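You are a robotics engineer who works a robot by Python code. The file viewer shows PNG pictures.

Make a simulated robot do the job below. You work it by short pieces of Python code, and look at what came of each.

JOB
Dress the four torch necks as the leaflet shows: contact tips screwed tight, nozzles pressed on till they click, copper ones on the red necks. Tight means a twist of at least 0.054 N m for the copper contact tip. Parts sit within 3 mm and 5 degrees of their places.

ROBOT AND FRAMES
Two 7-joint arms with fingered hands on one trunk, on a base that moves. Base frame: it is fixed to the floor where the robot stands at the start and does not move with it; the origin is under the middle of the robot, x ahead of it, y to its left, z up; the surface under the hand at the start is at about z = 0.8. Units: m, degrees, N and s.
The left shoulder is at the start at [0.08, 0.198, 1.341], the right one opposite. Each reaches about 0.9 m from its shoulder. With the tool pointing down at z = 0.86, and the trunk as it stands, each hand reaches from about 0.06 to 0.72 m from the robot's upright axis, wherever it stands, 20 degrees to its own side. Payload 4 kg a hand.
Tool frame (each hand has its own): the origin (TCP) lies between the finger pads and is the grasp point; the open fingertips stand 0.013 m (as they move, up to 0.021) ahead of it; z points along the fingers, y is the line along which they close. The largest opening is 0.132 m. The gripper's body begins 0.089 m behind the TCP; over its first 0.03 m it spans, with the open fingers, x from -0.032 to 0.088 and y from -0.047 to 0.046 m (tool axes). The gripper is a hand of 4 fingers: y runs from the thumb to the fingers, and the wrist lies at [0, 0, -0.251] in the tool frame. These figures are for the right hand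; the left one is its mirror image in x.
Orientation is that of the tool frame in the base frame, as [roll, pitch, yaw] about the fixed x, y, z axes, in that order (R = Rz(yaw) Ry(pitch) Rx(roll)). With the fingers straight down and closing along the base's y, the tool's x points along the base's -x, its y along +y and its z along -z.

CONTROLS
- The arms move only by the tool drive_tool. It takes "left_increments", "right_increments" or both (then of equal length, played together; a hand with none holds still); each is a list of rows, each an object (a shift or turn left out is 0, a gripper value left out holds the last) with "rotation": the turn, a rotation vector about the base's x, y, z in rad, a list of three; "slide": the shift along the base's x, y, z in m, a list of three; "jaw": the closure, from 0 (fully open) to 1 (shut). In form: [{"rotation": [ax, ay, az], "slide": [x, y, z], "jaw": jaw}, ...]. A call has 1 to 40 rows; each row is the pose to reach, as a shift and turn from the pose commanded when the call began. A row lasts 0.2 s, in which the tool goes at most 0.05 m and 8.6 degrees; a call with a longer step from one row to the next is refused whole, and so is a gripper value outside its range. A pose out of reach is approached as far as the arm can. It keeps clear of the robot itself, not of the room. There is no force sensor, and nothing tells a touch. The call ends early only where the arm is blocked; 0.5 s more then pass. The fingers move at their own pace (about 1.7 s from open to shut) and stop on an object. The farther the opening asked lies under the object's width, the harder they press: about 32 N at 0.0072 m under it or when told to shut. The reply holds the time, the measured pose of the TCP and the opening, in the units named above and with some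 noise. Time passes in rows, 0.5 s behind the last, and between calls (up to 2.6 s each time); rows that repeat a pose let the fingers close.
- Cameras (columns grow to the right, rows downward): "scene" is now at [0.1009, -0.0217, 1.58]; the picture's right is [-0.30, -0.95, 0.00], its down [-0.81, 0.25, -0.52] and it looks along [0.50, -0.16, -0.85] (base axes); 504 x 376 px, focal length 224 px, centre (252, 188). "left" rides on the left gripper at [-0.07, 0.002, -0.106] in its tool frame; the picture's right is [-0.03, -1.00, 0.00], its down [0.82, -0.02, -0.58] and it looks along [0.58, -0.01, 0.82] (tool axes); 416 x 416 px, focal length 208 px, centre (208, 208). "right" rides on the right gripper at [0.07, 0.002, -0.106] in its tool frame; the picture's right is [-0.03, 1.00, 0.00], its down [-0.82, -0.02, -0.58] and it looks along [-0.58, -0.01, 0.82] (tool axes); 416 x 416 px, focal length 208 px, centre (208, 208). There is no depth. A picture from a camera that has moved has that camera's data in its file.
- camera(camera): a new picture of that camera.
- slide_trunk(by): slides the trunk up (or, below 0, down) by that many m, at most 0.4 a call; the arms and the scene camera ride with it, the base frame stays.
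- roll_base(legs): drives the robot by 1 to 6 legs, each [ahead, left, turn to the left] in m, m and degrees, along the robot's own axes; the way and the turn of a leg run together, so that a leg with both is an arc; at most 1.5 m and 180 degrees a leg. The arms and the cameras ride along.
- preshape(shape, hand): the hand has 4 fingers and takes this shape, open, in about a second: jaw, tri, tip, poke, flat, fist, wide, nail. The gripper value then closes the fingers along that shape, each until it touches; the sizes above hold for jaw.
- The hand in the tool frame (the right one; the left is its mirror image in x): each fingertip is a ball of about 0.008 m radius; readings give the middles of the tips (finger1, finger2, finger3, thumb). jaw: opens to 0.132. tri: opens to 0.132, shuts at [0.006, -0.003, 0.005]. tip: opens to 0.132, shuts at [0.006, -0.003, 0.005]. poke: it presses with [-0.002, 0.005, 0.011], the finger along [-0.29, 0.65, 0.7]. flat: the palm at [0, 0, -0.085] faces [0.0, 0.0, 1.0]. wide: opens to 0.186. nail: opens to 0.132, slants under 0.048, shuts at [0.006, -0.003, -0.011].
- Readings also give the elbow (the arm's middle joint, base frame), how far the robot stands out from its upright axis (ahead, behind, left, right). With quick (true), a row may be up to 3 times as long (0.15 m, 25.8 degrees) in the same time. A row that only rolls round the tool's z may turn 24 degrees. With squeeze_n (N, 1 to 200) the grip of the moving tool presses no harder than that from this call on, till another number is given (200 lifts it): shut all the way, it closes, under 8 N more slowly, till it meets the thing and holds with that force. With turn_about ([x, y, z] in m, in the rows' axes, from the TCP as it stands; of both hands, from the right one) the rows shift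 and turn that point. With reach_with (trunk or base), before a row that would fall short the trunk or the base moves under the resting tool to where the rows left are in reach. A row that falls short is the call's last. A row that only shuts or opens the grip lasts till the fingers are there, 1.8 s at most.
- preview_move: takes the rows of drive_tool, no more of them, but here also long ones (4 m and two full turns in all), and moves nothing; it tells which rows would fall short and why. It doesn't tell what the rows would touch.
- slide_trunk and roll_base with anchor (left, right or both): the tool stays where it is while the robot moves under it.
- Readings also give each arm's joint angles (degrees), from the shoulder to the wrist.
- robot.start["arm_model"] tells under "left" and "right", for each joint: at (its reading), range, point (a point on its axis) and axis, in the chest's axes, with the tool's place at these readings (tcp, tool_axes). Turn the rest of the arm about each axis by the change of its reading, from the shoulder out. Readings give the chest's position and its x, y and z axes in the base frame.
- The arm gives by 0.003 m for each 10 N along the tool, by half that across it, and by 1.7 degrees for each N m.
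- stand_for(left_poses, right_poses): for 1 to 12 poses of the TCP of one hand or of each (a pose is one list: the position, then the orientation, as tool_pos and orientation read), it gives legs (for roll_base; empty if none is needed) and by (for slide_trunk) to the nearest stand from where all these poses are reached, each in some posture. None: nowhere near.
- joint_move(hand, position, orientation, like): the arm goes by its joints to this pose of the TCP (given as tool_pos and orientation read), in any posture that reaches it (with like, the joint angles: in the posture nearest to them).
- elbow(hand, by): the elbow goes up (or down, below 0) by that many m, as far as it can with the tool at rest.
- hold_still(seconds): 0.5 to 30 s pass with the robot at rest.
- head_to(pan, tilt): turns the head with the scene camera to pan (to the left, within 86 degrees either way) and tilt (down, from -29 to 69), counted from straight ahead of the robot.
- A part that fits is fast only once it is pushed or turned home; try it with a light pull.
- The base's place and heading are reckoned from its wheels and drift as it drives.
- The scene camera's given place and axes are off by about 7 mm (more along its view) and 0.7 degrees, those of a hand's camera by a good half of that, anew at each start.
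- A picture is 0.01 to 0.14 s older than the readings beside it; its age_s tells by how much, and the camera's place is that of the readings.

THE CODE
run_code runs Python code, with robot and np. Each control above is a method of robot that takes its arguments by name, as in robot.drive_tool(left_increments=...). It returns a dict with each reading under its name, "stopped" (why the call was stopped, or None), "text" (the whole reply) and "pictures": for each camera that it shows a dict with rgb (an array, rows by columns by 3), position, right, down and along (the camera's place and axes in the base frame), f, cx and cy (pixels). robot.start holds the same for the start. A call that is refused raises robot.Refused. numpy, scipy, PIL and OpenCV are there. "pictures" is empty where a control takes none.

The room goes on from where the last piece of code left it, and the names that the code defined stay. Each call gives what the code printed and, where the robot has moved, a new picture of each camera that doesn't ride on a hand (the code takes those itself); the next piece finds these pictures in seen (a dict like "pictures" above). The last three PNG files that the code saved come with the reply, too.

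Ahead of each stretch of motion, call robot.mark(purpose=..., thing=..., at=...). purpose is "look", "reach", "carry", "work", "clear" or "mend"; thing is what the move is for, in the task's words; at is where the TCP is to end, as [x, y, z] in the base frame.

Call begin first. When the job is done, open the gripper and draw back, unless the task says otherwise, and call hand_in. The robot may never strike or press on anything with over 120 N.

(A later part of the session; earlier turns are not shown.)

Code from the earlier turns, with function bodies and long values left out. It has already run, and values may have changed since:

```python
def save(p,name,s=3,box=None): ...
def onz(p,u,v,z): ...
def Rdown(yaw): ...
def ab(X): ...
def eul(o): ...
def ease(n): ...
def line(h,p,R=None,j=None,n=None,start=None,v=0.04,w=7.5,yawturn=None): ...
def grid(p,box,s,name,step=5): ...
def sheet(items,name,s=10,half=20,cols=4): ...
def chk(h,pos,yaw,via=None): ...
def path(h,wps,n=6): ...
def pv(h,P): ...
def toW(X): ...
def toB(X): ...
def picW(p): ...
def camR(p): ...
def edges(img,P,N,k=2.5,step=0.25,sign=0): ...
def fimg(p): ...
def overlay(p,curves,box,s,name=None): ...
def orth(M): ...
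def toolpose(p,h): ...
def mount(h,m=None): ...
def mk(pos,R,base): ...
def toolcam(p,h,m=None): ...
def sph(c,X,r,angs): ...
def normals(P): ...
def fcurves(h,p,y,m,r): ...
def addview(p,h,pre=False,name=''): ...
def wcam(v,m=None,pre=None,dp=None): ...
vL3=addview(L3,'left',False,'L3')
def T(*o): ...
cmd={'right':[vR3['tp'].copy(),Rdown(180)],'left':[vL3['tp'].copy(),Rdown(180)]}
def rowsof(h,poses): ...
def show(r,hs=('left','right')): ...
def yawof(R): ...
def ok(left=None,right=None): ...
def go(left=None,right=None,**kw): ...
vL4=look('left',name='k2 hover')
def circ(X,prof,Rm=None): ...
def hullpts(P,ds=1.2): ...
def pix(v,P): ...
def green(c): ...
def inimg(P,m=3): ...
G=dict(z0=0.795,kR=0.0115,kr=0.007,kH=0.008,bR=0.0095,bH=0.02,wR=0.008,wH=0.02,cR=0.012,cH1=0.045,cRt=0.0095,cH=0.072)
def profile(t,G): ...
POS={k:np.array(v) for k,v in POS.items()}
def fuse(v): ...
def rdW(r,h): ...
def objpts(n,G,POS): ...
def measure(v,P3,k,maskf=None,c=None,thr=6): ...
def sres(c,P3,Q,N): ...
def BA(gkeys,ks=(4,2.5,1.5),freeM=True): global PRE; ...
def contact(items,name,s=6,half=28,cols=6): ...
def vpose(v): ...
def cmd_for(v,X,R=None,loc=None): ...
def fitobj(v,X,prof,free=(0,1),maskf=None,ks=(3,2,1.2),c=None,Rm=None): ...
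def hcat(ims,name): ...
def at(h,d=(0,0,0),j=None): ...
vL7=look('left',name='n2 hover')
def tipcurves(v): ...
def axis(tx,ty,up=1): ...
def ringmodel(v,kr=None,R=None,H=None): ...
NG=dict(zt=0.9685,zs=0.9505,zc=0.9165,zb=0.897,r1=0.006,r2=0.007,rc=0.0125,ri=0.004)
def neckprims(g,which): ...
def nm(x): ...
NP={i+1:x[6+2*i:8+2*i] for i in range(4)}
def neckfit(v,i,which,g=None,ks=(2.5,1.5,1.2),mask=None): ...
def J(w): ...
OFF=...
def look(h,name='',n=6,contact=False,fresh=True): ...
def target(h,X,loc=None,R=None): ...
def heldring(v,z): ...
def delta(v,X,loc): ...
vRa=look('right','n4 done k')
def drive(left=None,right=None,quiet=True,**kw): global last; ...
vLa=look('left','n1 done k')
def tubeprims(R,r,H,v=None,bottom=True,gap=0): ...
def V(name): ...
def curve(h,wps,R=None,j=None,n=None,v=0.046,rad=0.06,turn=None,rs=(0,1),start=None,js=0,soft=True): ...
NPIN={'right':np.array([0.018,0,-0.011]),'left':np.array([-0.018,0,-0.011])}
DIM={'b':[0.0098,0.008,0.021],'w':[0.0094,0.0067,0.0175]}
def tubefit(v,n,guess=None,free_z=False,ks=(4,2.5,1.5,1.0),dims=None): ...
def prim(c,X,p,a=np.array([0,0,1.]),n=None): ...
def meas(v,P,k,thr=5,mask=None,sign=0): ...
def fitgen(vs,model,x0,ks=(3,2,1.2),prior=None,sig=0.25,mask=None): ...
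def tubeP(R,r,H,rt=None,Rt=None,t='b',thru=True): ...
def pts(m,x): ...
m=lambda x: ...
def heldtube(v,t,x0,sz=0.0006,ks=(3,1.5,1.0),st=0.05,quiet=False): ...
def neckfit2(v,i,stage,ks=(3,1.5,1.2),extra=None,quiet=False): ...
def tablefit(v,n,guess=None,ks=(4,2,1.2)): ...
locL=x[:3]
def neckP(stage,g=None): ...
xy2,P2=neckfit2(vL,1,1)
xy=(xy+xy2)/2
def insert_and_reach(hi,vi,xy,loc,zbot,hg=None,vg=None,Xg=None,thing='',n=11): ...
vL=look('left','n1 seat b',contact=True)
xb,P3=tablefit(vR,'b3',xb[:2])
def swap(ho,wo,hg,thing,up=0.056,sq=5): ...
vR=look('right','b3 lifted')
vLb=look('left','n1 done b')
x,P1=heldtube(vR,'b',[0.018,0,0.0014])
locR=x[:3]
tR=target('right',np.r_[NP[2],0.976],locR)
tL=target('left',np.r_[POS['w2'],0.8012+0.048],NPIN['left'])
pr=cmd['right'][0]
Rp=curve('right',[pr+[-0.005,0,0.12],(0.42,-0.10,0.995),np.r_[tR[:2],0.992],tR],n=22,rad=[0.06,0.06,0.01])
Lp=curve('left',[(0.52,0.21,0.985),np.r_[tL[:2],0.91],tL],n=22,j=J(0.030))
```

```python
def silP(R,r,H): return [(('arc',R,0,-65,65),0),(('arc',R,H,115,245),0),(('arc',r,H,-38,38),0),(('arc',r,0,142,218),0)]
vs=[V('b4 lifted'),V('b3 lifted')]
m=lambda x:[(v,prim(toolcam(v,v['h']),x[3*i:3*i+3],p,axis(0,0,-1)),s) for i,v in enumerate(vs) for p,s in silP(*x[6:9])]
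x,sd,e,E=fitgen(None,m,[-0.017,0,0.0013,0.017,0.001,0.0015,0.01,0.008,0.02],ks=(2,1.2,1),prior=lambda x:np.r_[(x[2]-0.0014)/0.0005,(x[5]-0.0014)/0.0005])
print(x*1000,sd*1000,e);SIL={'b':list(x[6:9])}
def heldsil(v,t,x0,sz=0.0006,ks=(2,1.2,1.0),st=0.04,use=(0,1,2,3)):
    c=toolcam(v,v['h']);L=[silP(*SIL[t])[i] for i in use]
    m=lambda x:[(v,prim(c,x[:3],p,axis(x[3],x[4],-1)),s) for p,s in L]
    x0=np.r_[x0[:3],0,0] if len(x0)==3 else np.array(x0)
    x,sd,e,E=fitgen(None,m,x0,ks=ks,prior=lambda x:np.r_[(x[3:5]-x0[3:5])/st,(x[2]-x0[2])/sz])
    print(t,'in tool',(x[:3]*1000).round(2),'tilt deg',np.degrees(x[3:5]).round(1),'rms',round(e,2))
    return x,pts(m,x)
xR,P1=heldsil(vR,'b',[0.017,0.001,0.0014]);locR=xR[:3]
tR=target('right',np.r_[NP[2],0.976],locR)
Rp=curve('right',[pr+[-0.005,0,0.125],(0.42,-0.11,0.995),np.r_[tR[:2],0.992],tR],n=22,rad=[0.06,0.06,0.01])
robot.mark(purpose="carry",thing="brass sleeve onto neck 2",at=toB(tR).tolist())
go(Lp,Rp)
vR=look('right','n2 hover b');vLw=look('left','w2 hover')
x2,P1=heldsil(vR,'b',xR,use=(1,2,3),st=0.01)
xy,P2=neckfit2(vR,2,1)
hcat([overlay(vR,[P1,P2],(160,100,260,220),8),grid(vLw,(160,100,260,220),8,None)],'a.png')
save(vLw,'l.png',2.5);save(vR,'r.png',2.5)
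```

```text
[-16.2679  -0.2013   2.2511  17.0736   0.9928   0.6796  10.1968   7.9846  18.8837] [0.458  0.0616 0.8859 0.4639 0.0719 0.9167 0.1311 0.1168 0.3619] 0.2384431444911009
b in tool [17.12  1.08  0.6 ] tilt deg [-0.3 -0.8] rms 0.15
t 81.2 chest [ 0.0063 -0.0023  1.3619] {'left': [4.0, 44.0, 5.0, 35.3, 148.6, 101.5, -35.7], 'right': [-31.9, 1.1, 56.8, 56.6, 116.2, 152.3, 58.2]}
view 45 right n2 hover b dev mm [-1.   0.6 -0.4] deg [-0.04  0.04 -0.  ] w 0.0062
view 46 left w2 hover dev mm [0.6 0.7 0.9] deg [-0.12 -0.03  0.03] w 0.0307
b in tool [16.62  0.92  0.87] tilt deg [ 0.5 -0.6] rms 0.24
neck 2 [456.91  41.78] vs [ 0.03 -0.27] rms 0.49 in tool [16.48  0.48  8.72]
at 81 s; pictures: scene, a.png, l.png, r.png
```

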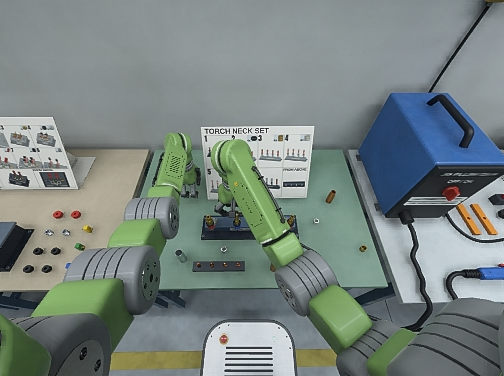

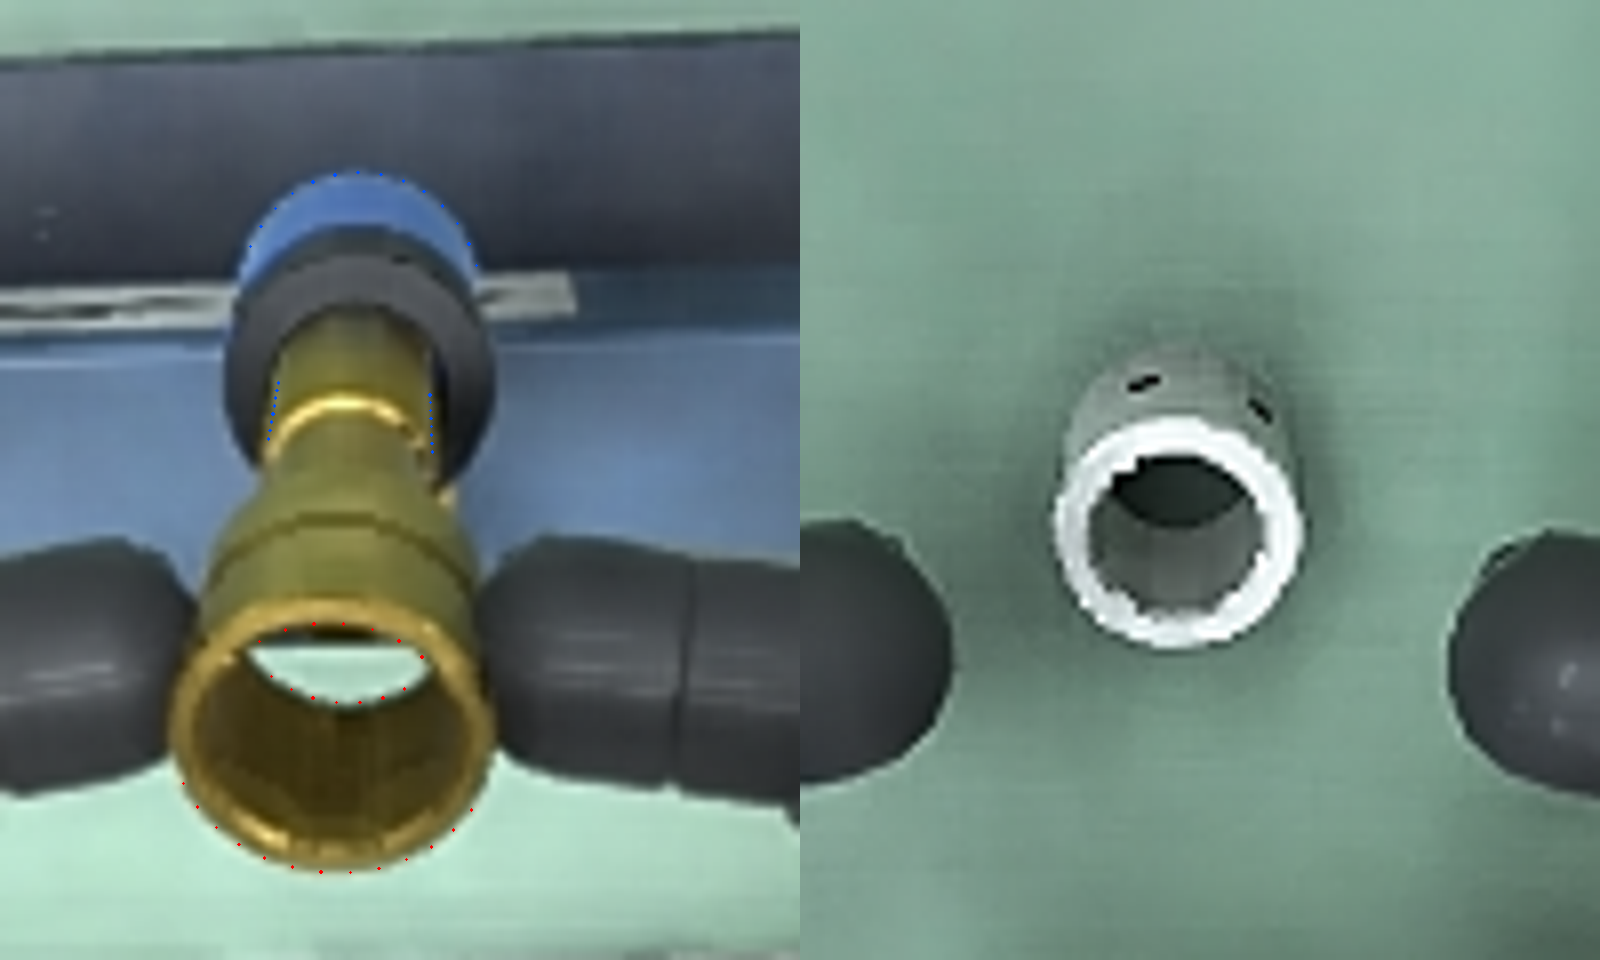

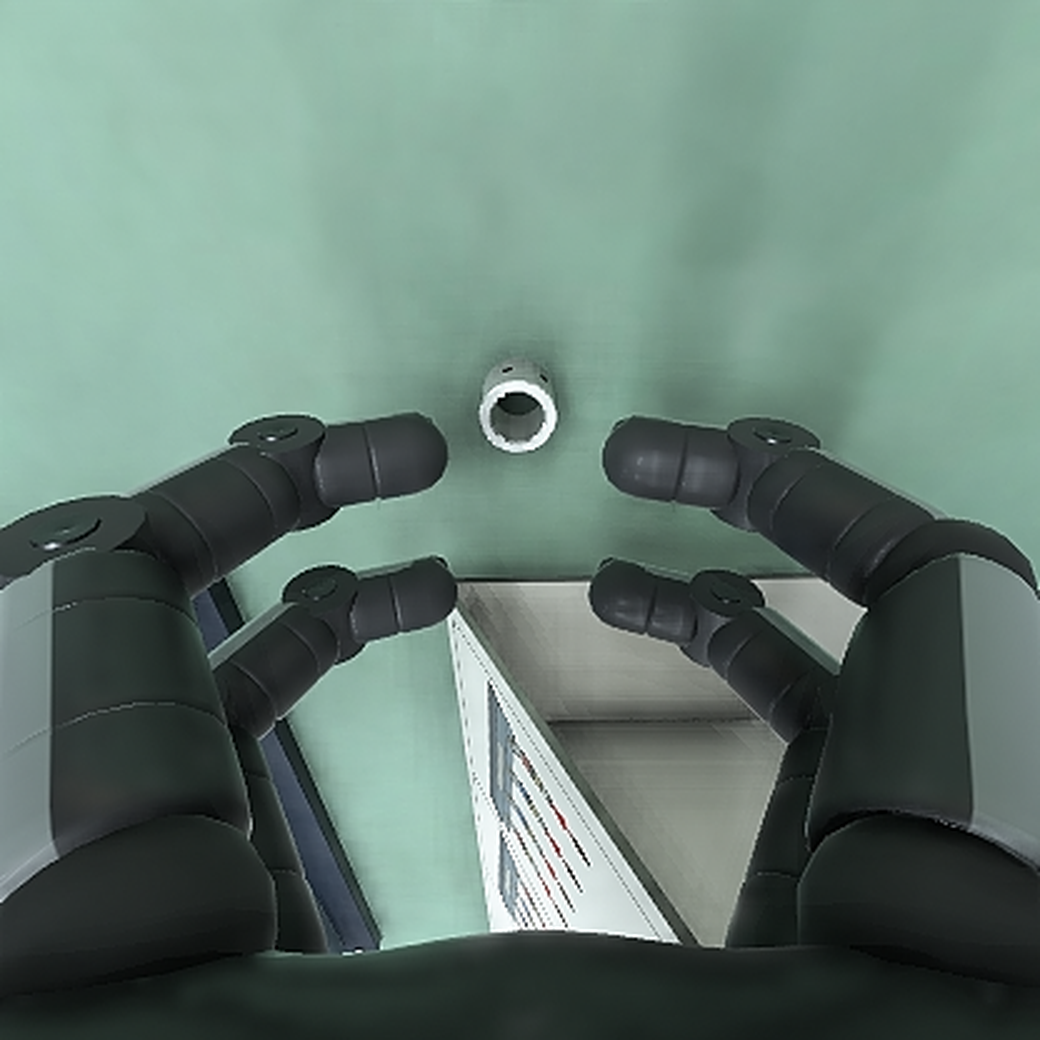

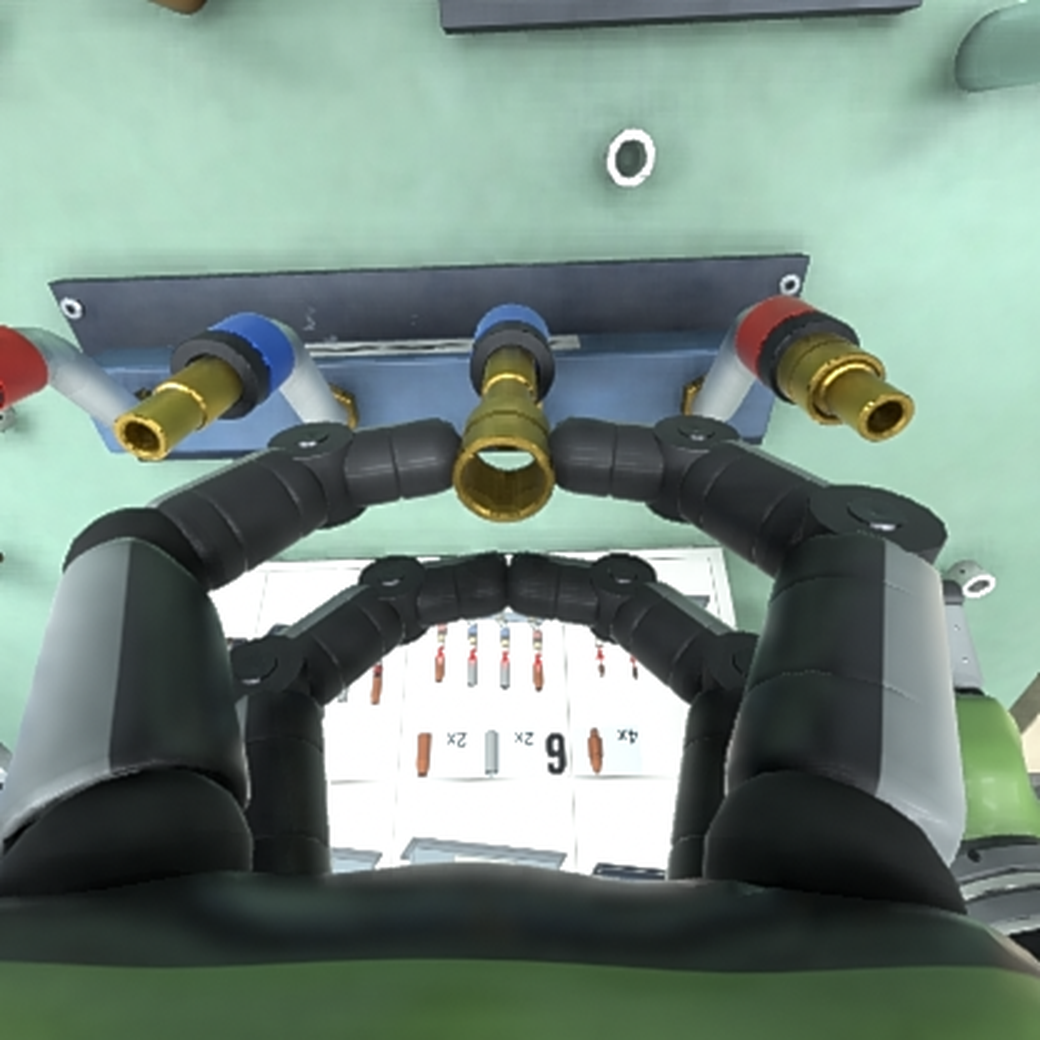

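```python
loc=np.array([(xR[0]+x2[0])/2,x2[1],0.0013])
insert_and_reach('right',vR,xy,loc,NG['zk']+0.001,thing='brass sleeve onto neck 2')
vS=look('right','n2 seat b',contact=True)
grid(vS,(160,120,260,240),8,'b.png')
dev=vS['tp']-vS['cmd'][0]-OFF['right'][0];assert abs(dev[2])<0.0022,dev
robot.mark(purpose="clear",thing="brass sleeve on neck 2",at=toB(cmd['right'][0]+[0,0,0.052]).tolist())
drive(right=[at('right',j=J(0.031))])
tR=target('right',np.r_[POS['b2'],0.8012+0.05],NPIN['right']);pr=cmd['right'][0]
Rp=curve('right',[pr+[0,0,0.066],(0.40,-0.10,0.985),np.r_[tR[:2],0.93],tR],n=22,rad=[0.018,0.05,0.05])
print(np.array([p for p,_,_ in Rp]).round(3))
print(ok(right=Rp))
```

```text
insert d [  0.4  -0.4 -45.8]
t 83.6 chest [ 0.0062 -0.0023  1.3619] {'right': [-31.8, 3.0, 45.8, 61.6, 123.7, 143.0, 65.6]}
view 47 right n2 seat b dev mm [0.2 0.6 0.9] deg [ 0.    0.14 -0.1 ] w 0.0062
t 85.1 chest [ 0.0063 -0.0023  1.3619] {'right': [-31.8, 3.0, 45.8, 61.7, 123.8, 143.0, 65.6]}
[[ 0.475  0.041  0.936]
 [ 0.475  0.041  0.949]
 [ 0.475  0.041  0.968]
 [ 0.473  0.037  0.991]
 [ 0.461  0.014  0.994]
 [ 0.447 -0.013  0.992]
 [ 0.432 -0.04   0.99 ]
 [ 0.417 -0.068  0.987]
 [ 0.404 -0.095  0.981]
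 [ 0.392 -0.119  0.97 ]
 [ 0.383 -0.141  0.956]
 [ 0.376 -0.159  0.939]
 [ 0.371 -0.17   0.92 ]
 [ 0.369 -0.176  0.901]
 [ 0.368 -0.178  0.884]
 [ 0.368 -0.178  0.87 ]
 [ 0.368 -0.178  0.86 ]
 [ 0.368 -0.178  0.852]
 [ 0.368 -0.178  0.846]
 [ 0.368 -0.178  0.843]
 [ 0.368 -0.178  0.841]
 [ 0.368 -0.178  0.84 ]]
True
at 85 s; pictures: scene, b.png
```

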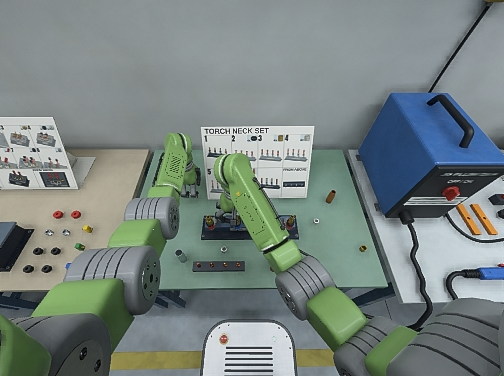

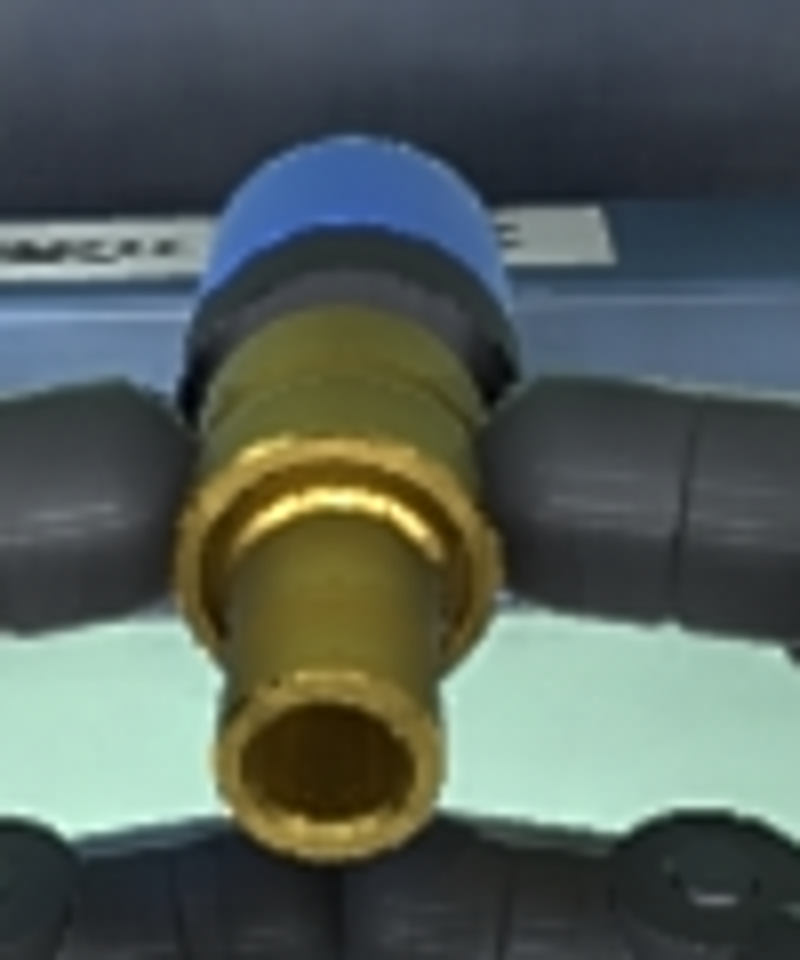

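```python
def tablesil(v,n,guess=None,ks=(5,3,1.5,1.2)):
    c=wcam(v);R,r,H=SIL[n[0]]
    L=[(('arc',R,0,-70,70),0),(('arc',R,H,110,250),0),(('side',R,0.003,H-0.003,1),0),(('side',R,0.003,H-0.003,-1),0)]
    m=lambda x:[(v,prim(c,x,p),s) for p,s in L]
    x,sd,e,E=fitgen(None,m,np.r_[POS[n] if guess is None else guess,G['z0']],ks=ks,prior=lambda x:(x[2]-G['z0'])/0.0001)
    tp,tRm=vpose(v);print(n,(x*1000).round(1),'rms',round(e,2),'in tool',(tRm.T@(x[:3]-tp)*1000).round(1))
    return x,pts(m,x)
def reach(h,v,X,n=8):
    d=delta(v,X,NPIN[h]);p=cmd[h][0];print('reach d',(d*1000).round(1));assert np.abs(d[:2]).max()<0.006
    return curve(h,[p+np.r_[d[:2],-0.012],p+d],n=n)
robot.mark(purpose="reach",thing="brass sleeve",at=toB(tR).tolist())
go(right=Rp)
vR=look('right','b2 hover');xb,P=tablefit(vR,'b2');xs,P2=tablesil(vR,'b2',xb[:2],ks=(1.5,1.2));xb=(xb+xs)/2
i1=overlay(vR,[P,P2],(160,100,260,220),8)
Rp=reach('right',vR,xb+[0,0,0.0125]);robot.mark(purpose="reach",thing="brass sleeve",at=toB(Rp[-1][0]).tolist());go(right=Rp)
vR=look('right','b2 at');xb,P=tablefit(vR,'b2',xb[:2]);xs,P2=tablesil(vR,'b2',xb[:2],ks=(1.5,1.2))
hcat([i1,overlay(vR,[P,P2],(160,120,260,240),8)],'a.png')
```

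```text
t 89.7 chest [ 0.0056 -0.0032  1.3617] {'right': [-4.7, -33.4, 45.2, 90.2, 134.6, 127.5, 49.2]}
view 48 right b2 hover dev mm [-0.7  0.6  0.5] deg [-0.07  0.06  0.08] w 0.0304
b2 [ 348.6 -178.7  801.2] rms 0.52 in tool [17.9 -0.8 39.3]
b2 [ 348.9 -178.7  801.2] rms 0.25 in tool [17.6 -0.8 39.3]
reach d [  0.2  -0.8 -37.8]
t 91.5 chest [ 0.0056 -0.0032  1.3617] {'right': [-4.5, -30.2, 38.8, 87.8, 139.8, 118.7, 54.3]}
view 49 right b2 at dev mm [-0.1  0.6 -0.8] deg [-0.03  0.02 -0.03] w 0.0304
b2 [ 349.6 -178.7  799.1] rms 0.92 in tool [17.4 -0.   2.8]
b2 [ 349.3 -178.4  801. ] rms 0.32 in tool [17.7  0.3  0.9]
at 92 s; pictures: scene, a.png
```

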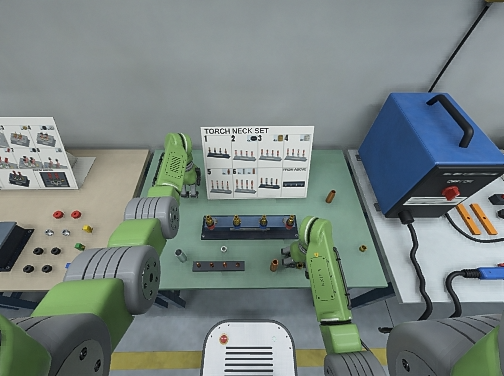

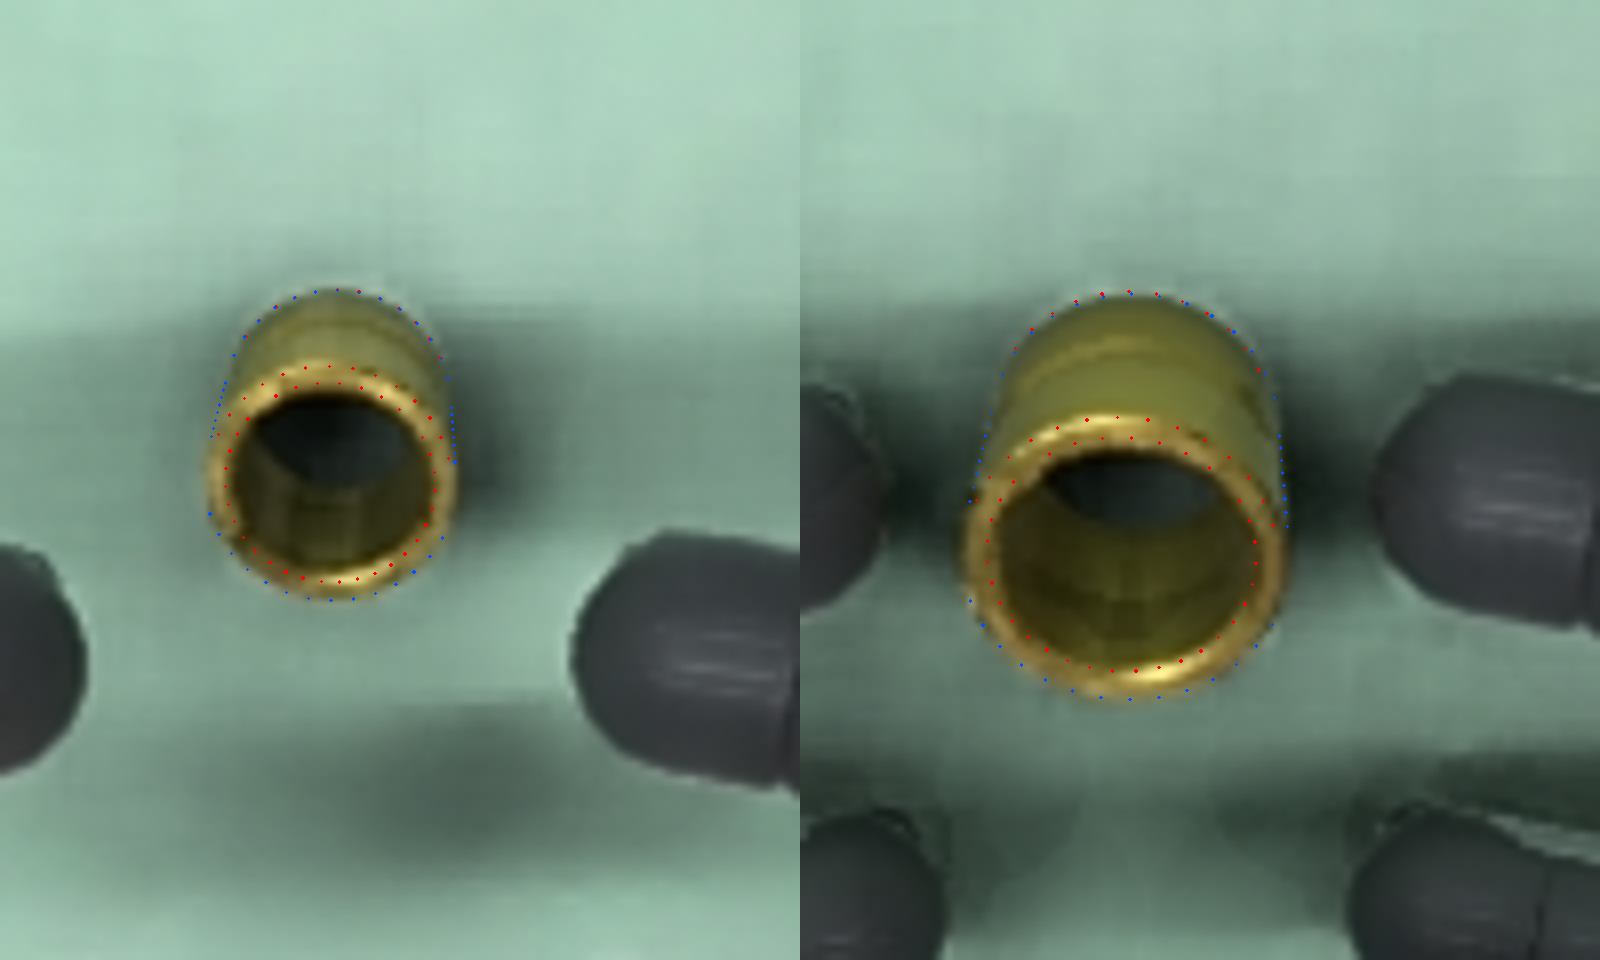

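```python
def pinch(h,thing,sq=5):
    robot.mark(purpose="reach",thing=thing,at=toB(cmd[h][0]).tolist())
    r=drive(**{h:[at(h,j=1.0)]},squeeze_n=sq);t=r[h+'_fingertips'];print('gap',round(t[0][1]-t[3][1],4));return t[0][1]-t[3][1]
pinch('right','brass sleeve')
vG=look('right','b2 grip');xR,P=heldsil(vG,'b',[0.0175,0.0005,0.0010],use=(0,1,2));i1=overlay(vG,[P],(160,120,260,240),8)
tR=target('right',np.r_[NP[3],0.976],xR[:3]);pr=cmd['right'][0]
Rp=curve('right',[pr+[0.0,0,0.11],(0.415,-0.11,0.995),np.r_[tR[:2],0.994],tR],n=20,rad=[0.05,0.05,0.01])
print(np.array([p for p,_,_ in Rp]).round(3))
robot.mark(purpose="carry",thing="brass sleeve onto neck 3",at=toB(tR).tolist())
go(right=Rp)
vR=look('right','n3 hover b')
x2,P1=heldsil(vR,'b',xR,use=(1,2,3),st=0.02)
xy,P2=neckfit2(vR,3,1)
hcat([i1,overlay(vR,[P1,P2],(160,100,260,220),8)],'a.png')
```

```text
t 92.8 chest [ 0.0057 -0.0033  1.3617] {'right': [-4.5, -30.3, 38.8, 87.8, 139.8, 118.7, 54.3]}
gap 0.0367
view 50 right b2 grip dev mm [-0.1  0.6 -0.7] deg [-0.08  0.01  0.03] w 0.0103
b in tool [17.39 -0.67  1.6 ] tilt deg [0.3 0.6] rms 0.2
[[ 0.368 -0.179  0.807]
 [ 0.368 -0.179  0.819]
 [ 0.368 -0.179  0.838]
 [ 0.368 -0.179  0.86 ]
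 [ 0.369 -0.177  0.885]
 [ 0.374 -0.17   0.911]
 [ 0.382 -0.159  0.934]
 [ 0.392 -0.143  0.955]
 [ 0.403 -0.128  0.972]
 [ 0.416 -0.111  0.985]
 [ 0.43  -0.095  0.992]
 [ 0.443 -0.081  0.994]
 [ 0.455 -0.069  0.994]
 [ 0.465 -0.059  0.994]
 [ 0.473 -0.052  0.994]
 [ 0.477 -0.047  0.989]
 [ 0.477 -0.047  0.984]
 [ 0.477 -0.047  0.98 ]
 [ 0.477 -0.047  0.978]
 [ 0.477 -0.047  0.977]]
t 97.4 chest [ 0.0056 -0.0024  1.3622] {'right': [-21.4, -8.8, 62.3, 63.2, 110.6, 158.7, 42.1]}
view 51 right n3 hover b dev mm [-1.3  0.6 -0.4] deg [-0.09  0.11  0.06] w 0.0063
b in tool [17.63  0.48  1.04] tilt deg [ 0.1 -1. ] rms 0.17
neck 3 [458.34 -47.58] vs [-0.87  0.09] rms 0.42 in tool [17.53 -0.89  9.71]
at 97 s; pictures: scene, a.png
```

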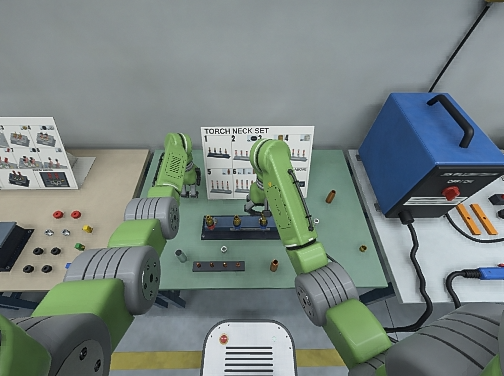

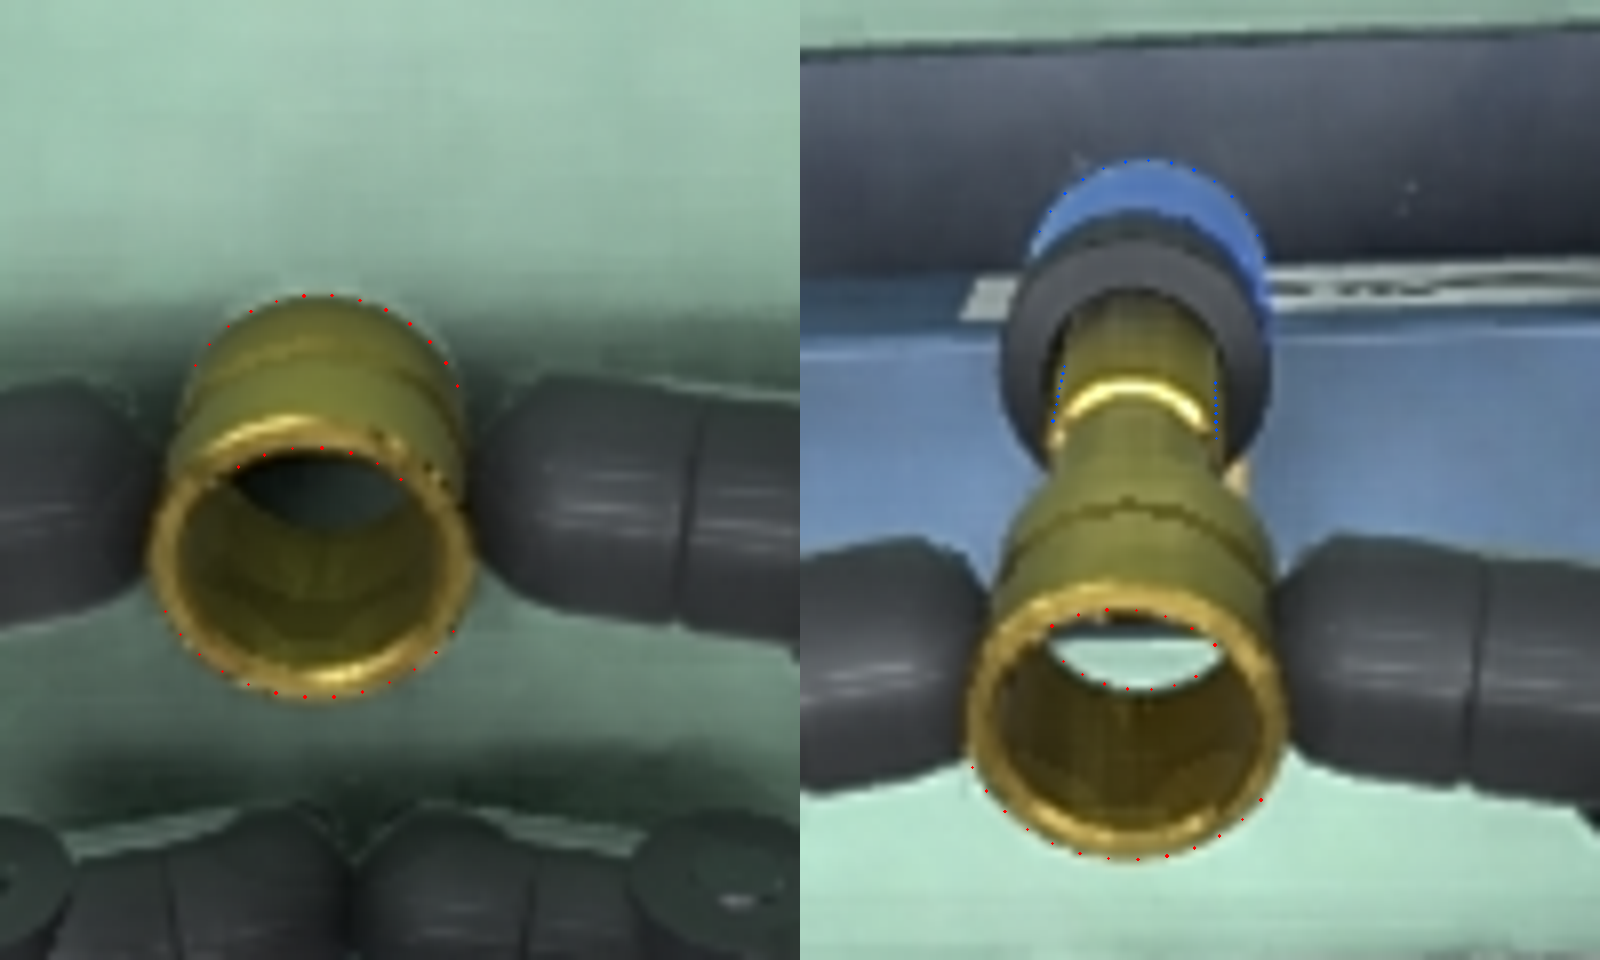

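```python
def release(h,w,thing,up=0.06):
    robot.mark(purpose="clear",thing=thing,at=toB(cmd[h][0]+[0,0,up]).tolist())
    drive(**{h:[at(h,j=J(w))]})
def seatcheck(h,name,lim=0.0022):
    v=look(h,name,contact=True);dev=v['tp']-v['cmd'][0]-OFF[h][0]
    grid(v,(160,120,260,240),6,'b.png');assert abs(dev[2])<lim,dev;return v
loc=np.array([x2[0],x2[1]-0.0001,0.0012])
insert_and_reach('right',vR,xy,loc,NG['zk']+0.001,thing='brass sleeve onto neck 3')
seatcheck('right','n3 seat b')
release('right',0.031,'brass sleeve on neck 3')
tR=target('right',np.r_[POS['b1'],0.8012+0.05],NPIN['right']);pr=cmd['right'][0]
for via in ([(0.47,-0.23,0.99),(0.45,-0.40,0.92)],[(0.50,-0.23,0.99),(0.49,-0.39,0.92)]):
    Rp=curve('right',[pr+[0,0,0.066]]+via+[np.r_[tR[:2],0.875],tR],n=24,rad=[0.018,0.05,0.05,0.03])
    if ok(right=Rp): break
print(np.array([p for p,_,_ in Rp]).round(3))
robot.mark(purpose="reach",thing="brass sleeve",at=toB(tR).tolist())
go(right=Rp)
vR=look('right','b1 hover');xb,P=tablesil(vR,'b1')
i1=overlay(vR,[P],(160,100,260,220),8);i1.save('a.png')
```

```text
insert d [  0.1  -1.3 -46.9]
t 99.9 chest [ 0.0053 -0.0024  1.3622] {'right': [-21.3, -5.2, 48.3, 70.2, 118.8, 149.2, 50.2]}
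view 52 right n3 seat b dev mm [0.3 1.4 0.5] deg [-0.07  0.05  0.03] w 0.0063
t 101.4 chest [ 0.0057 -0.0024  1.3622] {'right': [-21.4, -5.2, 48.2, 70.2, 118.9, 149.1, 50.3]}
[[ 0.477 -0.048  0.936]
 [ 0.477 -0.048  0.951]
 [ 0.477 -0.048  0.972]
 [ 0.477 -0.057  0.994]
 [ 0.476 -0.088  0.995]
 [ 0.474 -0.122  0.994]
 [ 0.473 -0.157  0.992]
 [ 0.471 -0.194  0.991]
 [ 0.469 -0.23   0.986]
 [ 0.466 -0.264  0.976]
 [ 0.462 -0.295  0.963]
 [ 0.459 -0.325  0.951]
 [ 0.456 -0.353  0.94 ]
 [ 0.452 -0.377  0.928]
 [ 0.447 -0.396  0.915]
 [ 0.442 -0.409  0.9  ]
 [ 0.436 -0.415  0.885]
 [ 0.433 -0.418  0.871]
 [ 0.432 -0.419  0.861]
 [ 0.431 -0.42   0.853]
 [ 0.431 -0.42   0.847]
 [ 0.431 -0.42   0.843]
 [ 0.431 -0.42   0.841]
 [ 0.431 -0.42   0.84 ]]
t 107.2 chest [ 0.0046 -0.0039  1.3617] {'right': [32.4, -8.4, 43.5, 64.1, 137.3, 123.1, 14.9]}
view 53 right b1 hover dev mm [-0.5  0.2 -0.3] deg [-0.04  0.06  0.04] w 0.0315
b1 [ 412.8 -420.   801.2] rms 0.2 in tool [17.2  0.1 38.9]
at 107 s; pictures: scene, b.png, a.png
```

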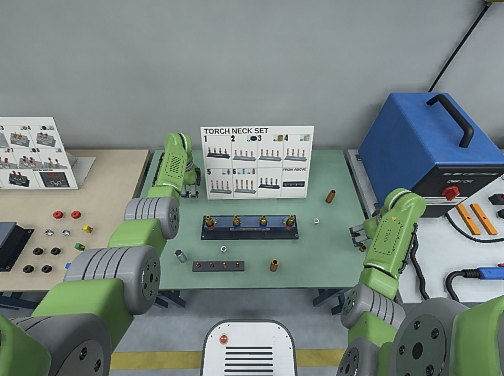

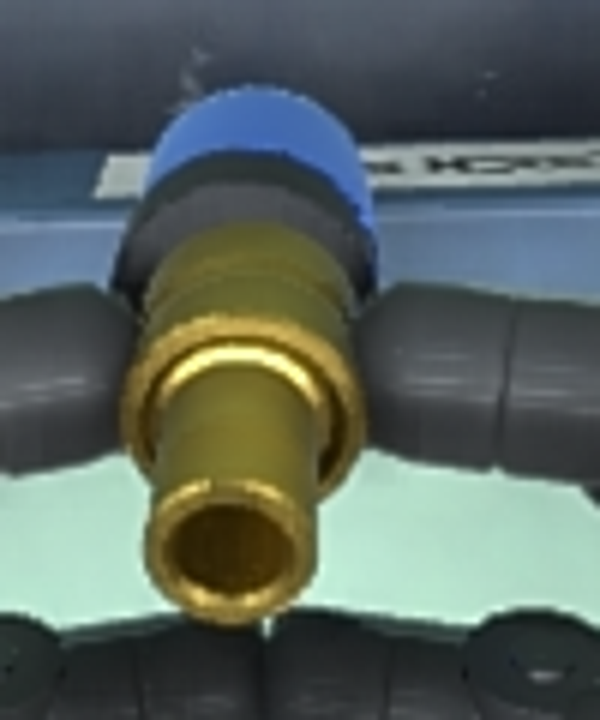

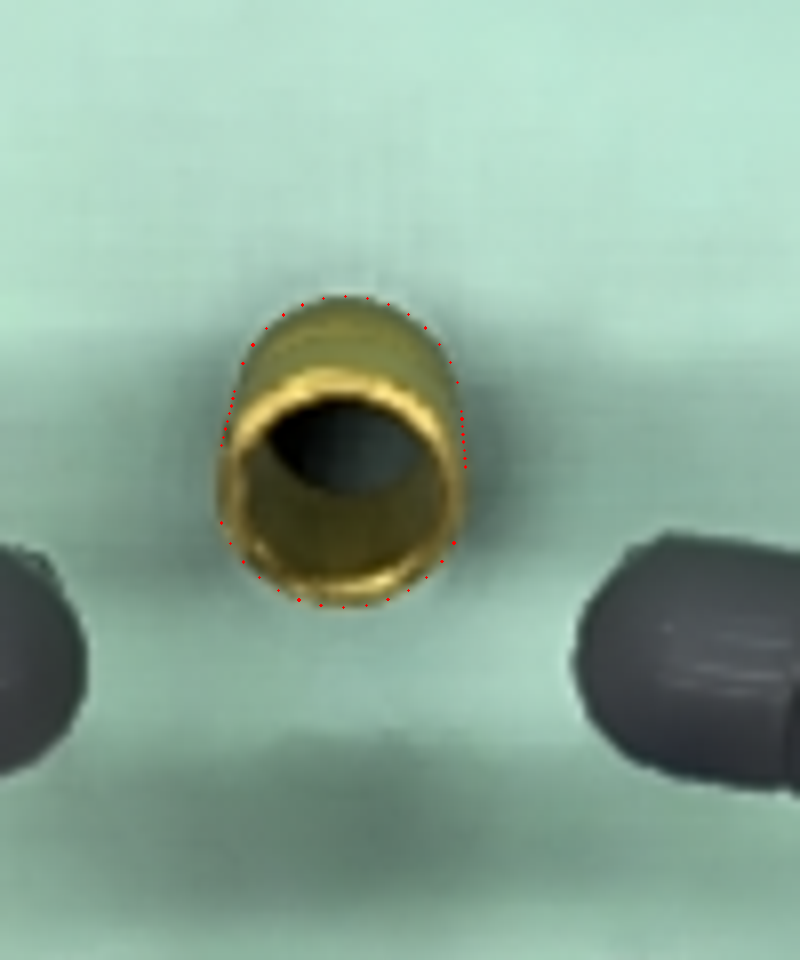

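```python
def pinch(h,thing,sq=5,extra=2):
    robot.mark(purpose="reach",thing=thing,at=toB(cmd[h][0]).tolist())
    r=drive(**{h:[at(h,j=1.0)]+[at(h)]*extra},squeeze_n=sq);t=r[h+'_fingertips'];print('gap',round(t[0][1]-t[3][1],4));return t[0][1]-t[3][1]
Rp=reach('right',vR,xb+[-0.0002,0,0.0125]);robot.mark(purpose="reach",thing="brass sleeve",at=toB(Rp[-1][0]).tolist());go(right=Rp)
vR=look('right','b1 at');xs,P2=tablesil(vR,'b1',xb[:2],ks=(2,1.2));tp,tRm=vpose(vR);l=tRm.T@(xs-tp);assert abs(l[0]-0.018)<0.0012 and abs(l[1])<0.002
pinch('right','brass sleeve')
vG=look('right','b1 grip');xR,P=heldsil(vG,'b',l,use=(0,1,2));i1=overlay(vG,[P],(160,120,260,240),8)
tR=target('right',np.r_[NP[4],0.976],xR[:3]);pr=cmd['right'][0]
Rp=curve('right',[pr+[0.005,0,0.08],(0.475,-0.25,0.994),np.r_[tR[:2],0.992],tR],n=22,rad=[0.05,0.06,0.01])
print(np.array([p for p,_,_ in Rp]).round(3))
robot.mark(purpose="carry",thing="brass sleeve onto neck 4",at=toB(tR).tolist())
go(right=Rp)
vR=look('right','n4 hover b')
x2,P1=heldsil(vR,'b',xR,use=(1,2,3),st=0.02)
xy,P2=neckfit2(vR,4,1)
hcat([i1,overlay(vR,[P1,P2],(160,100,260,220),8)],'a.png')
# white model
vLw=look('left','w2 hover2')
WOBS=[(vLw,'w2'),(vL4,'w1'),(vL7,'w3'),(vLa,'w3'),(vLb,'w3'),(vL3,'w3')]
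POS['w2']=onz(wcam(vLw),160+(1179-800)/8,100+532/8,0.8012+0.0175)[:2]
cs=[wcam(v) for v,n in WOBS];ns=['w1','w2','w3']
def whiteP(R,r,H,Rb): return [(('arc',R,H,0,350),-1),(('arc',r,H,0,350),1),(('arc',Rb,0,-60,60),0)]
m=lambda x:[(v,prim(c,np.r_[x[4+2*ns.index(n):6+2*ns.index(n)],G['z0']],p),s) for (v,n),c in zip(WOBS,cs) for p,s in whiteP(*x[:4])]
x,sd,e,E=fitgen(None,m,np.r_[0.0095,0.0066,0.0175,0.0093,np.concatenate([POS[n] for n in ns])],ks=(2,1.2,1));print(x*1000,sd*1000,e)
cv=m(x);contact([(v,[np.concatenate([t[1][::2] for t in cv[3*i:3*i+3]])]) for i,(v,n) in enumerate(WOBS)],'b.png',s=8,half=26,cols=3)
```

```text
reach d [  0.6   0.1 -37.4]
t 109.2 chest [ 0.0046 -0.0039  1.3617] {'right': [32.3, -5.6, 37.3, 62.1, 141.9, 114.9, 19.6]}
view 54 right b1 at dev mm [-0.5  0.7 -0.9] deg [-0.04  0.08  0.01] w 0.0315
b1 [ 412.7 -419.6  800.9] rms 0.25 in tool [17.9  0.2  1.4]
t 110.9 chest [ 0.0046 -0.0039  1.3617] {'right': [32.4, -5.7, 37.4, 62.1, 141.9, 114.9, 19.6]}
gap 0.0305
view 55 right b1 grip dev mm [-0.6  0.8 -0.8] deg [-0.04  0.08  0.01] w 0.0072
b in tool [17.84 -0.19  1.4 ] tilt deg [0.6 0.8] rms 0.14
[[ 0.432 -0.42   0.808]
 [ 0.433 -0.42   0.821]
 [ 0.434 -0.42   0.84 ]
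 [ 0.436 -0.415  0.864]
 [ 0.44  -0.402  0.888]
 [ 0.445 -0.381  0.908]
 [ 0.451 -0.356  0.925]
 [ 0.457 -0.33   0.942]
 [ 0.463 -0.304  0.958]
 [ 0.468 -0.279  0.973]
 [ 0.472 -0.254  0.984]
 [ 0.475 -0.229  0.99 ]
 [ 0.476 -0.207  0.993]
 [ 0.477 -0.187  0.993]
 [ 0.478 -0.17   0.993]
 [ 0.478 -0.157  0.992]
 [ 0.478 -0.146  0.992]
 [ 0.479 -0.139  0.989]
 [ 0.479 -0.137  0.984]
 [ 0.479 -0.137  0.98 ]
 [ 0.479 -0.137  0.978]
 [ 0.479 -0.137  0.977]]
t 115.8 chest [ 0.006  -0.0034  1.3618] {'right': [-9.3, -14.5, 64.8, 67.4, 107.2, 162.4, 26.5]}
view 56 right n4 hover b dev mm [-0.4  0.2  0.6] deg [-0.09 -0.06  0.02] w 0.0065
b in tool [17.61 -0.12  1.55] tilt deg [ 0.3 -0.2] rms 0.14
neck 4 [ 459.39 -138.6 ] vs [-0.63 -0.92] rms 0.36 in tool [18.22 -1.19 10.08]
view 57 left w2 hover2 dev mm [ 0.6 -0.2 -0.1] deg [-0.11  0.02  0.01] w 0.0307
[  9.7007   6.6716  16.8806   8.9438 647.6542 352.9729 648.7214 247.1446 405.9731  90.857 ] [0.0242 0.0223 0.1568 0.0933 0.1175 0.0407 0.0451 0.0815 0.0501 0.0433] 0.32875548022898143
at 116 s; pictures: scene, a.png, b.png
```

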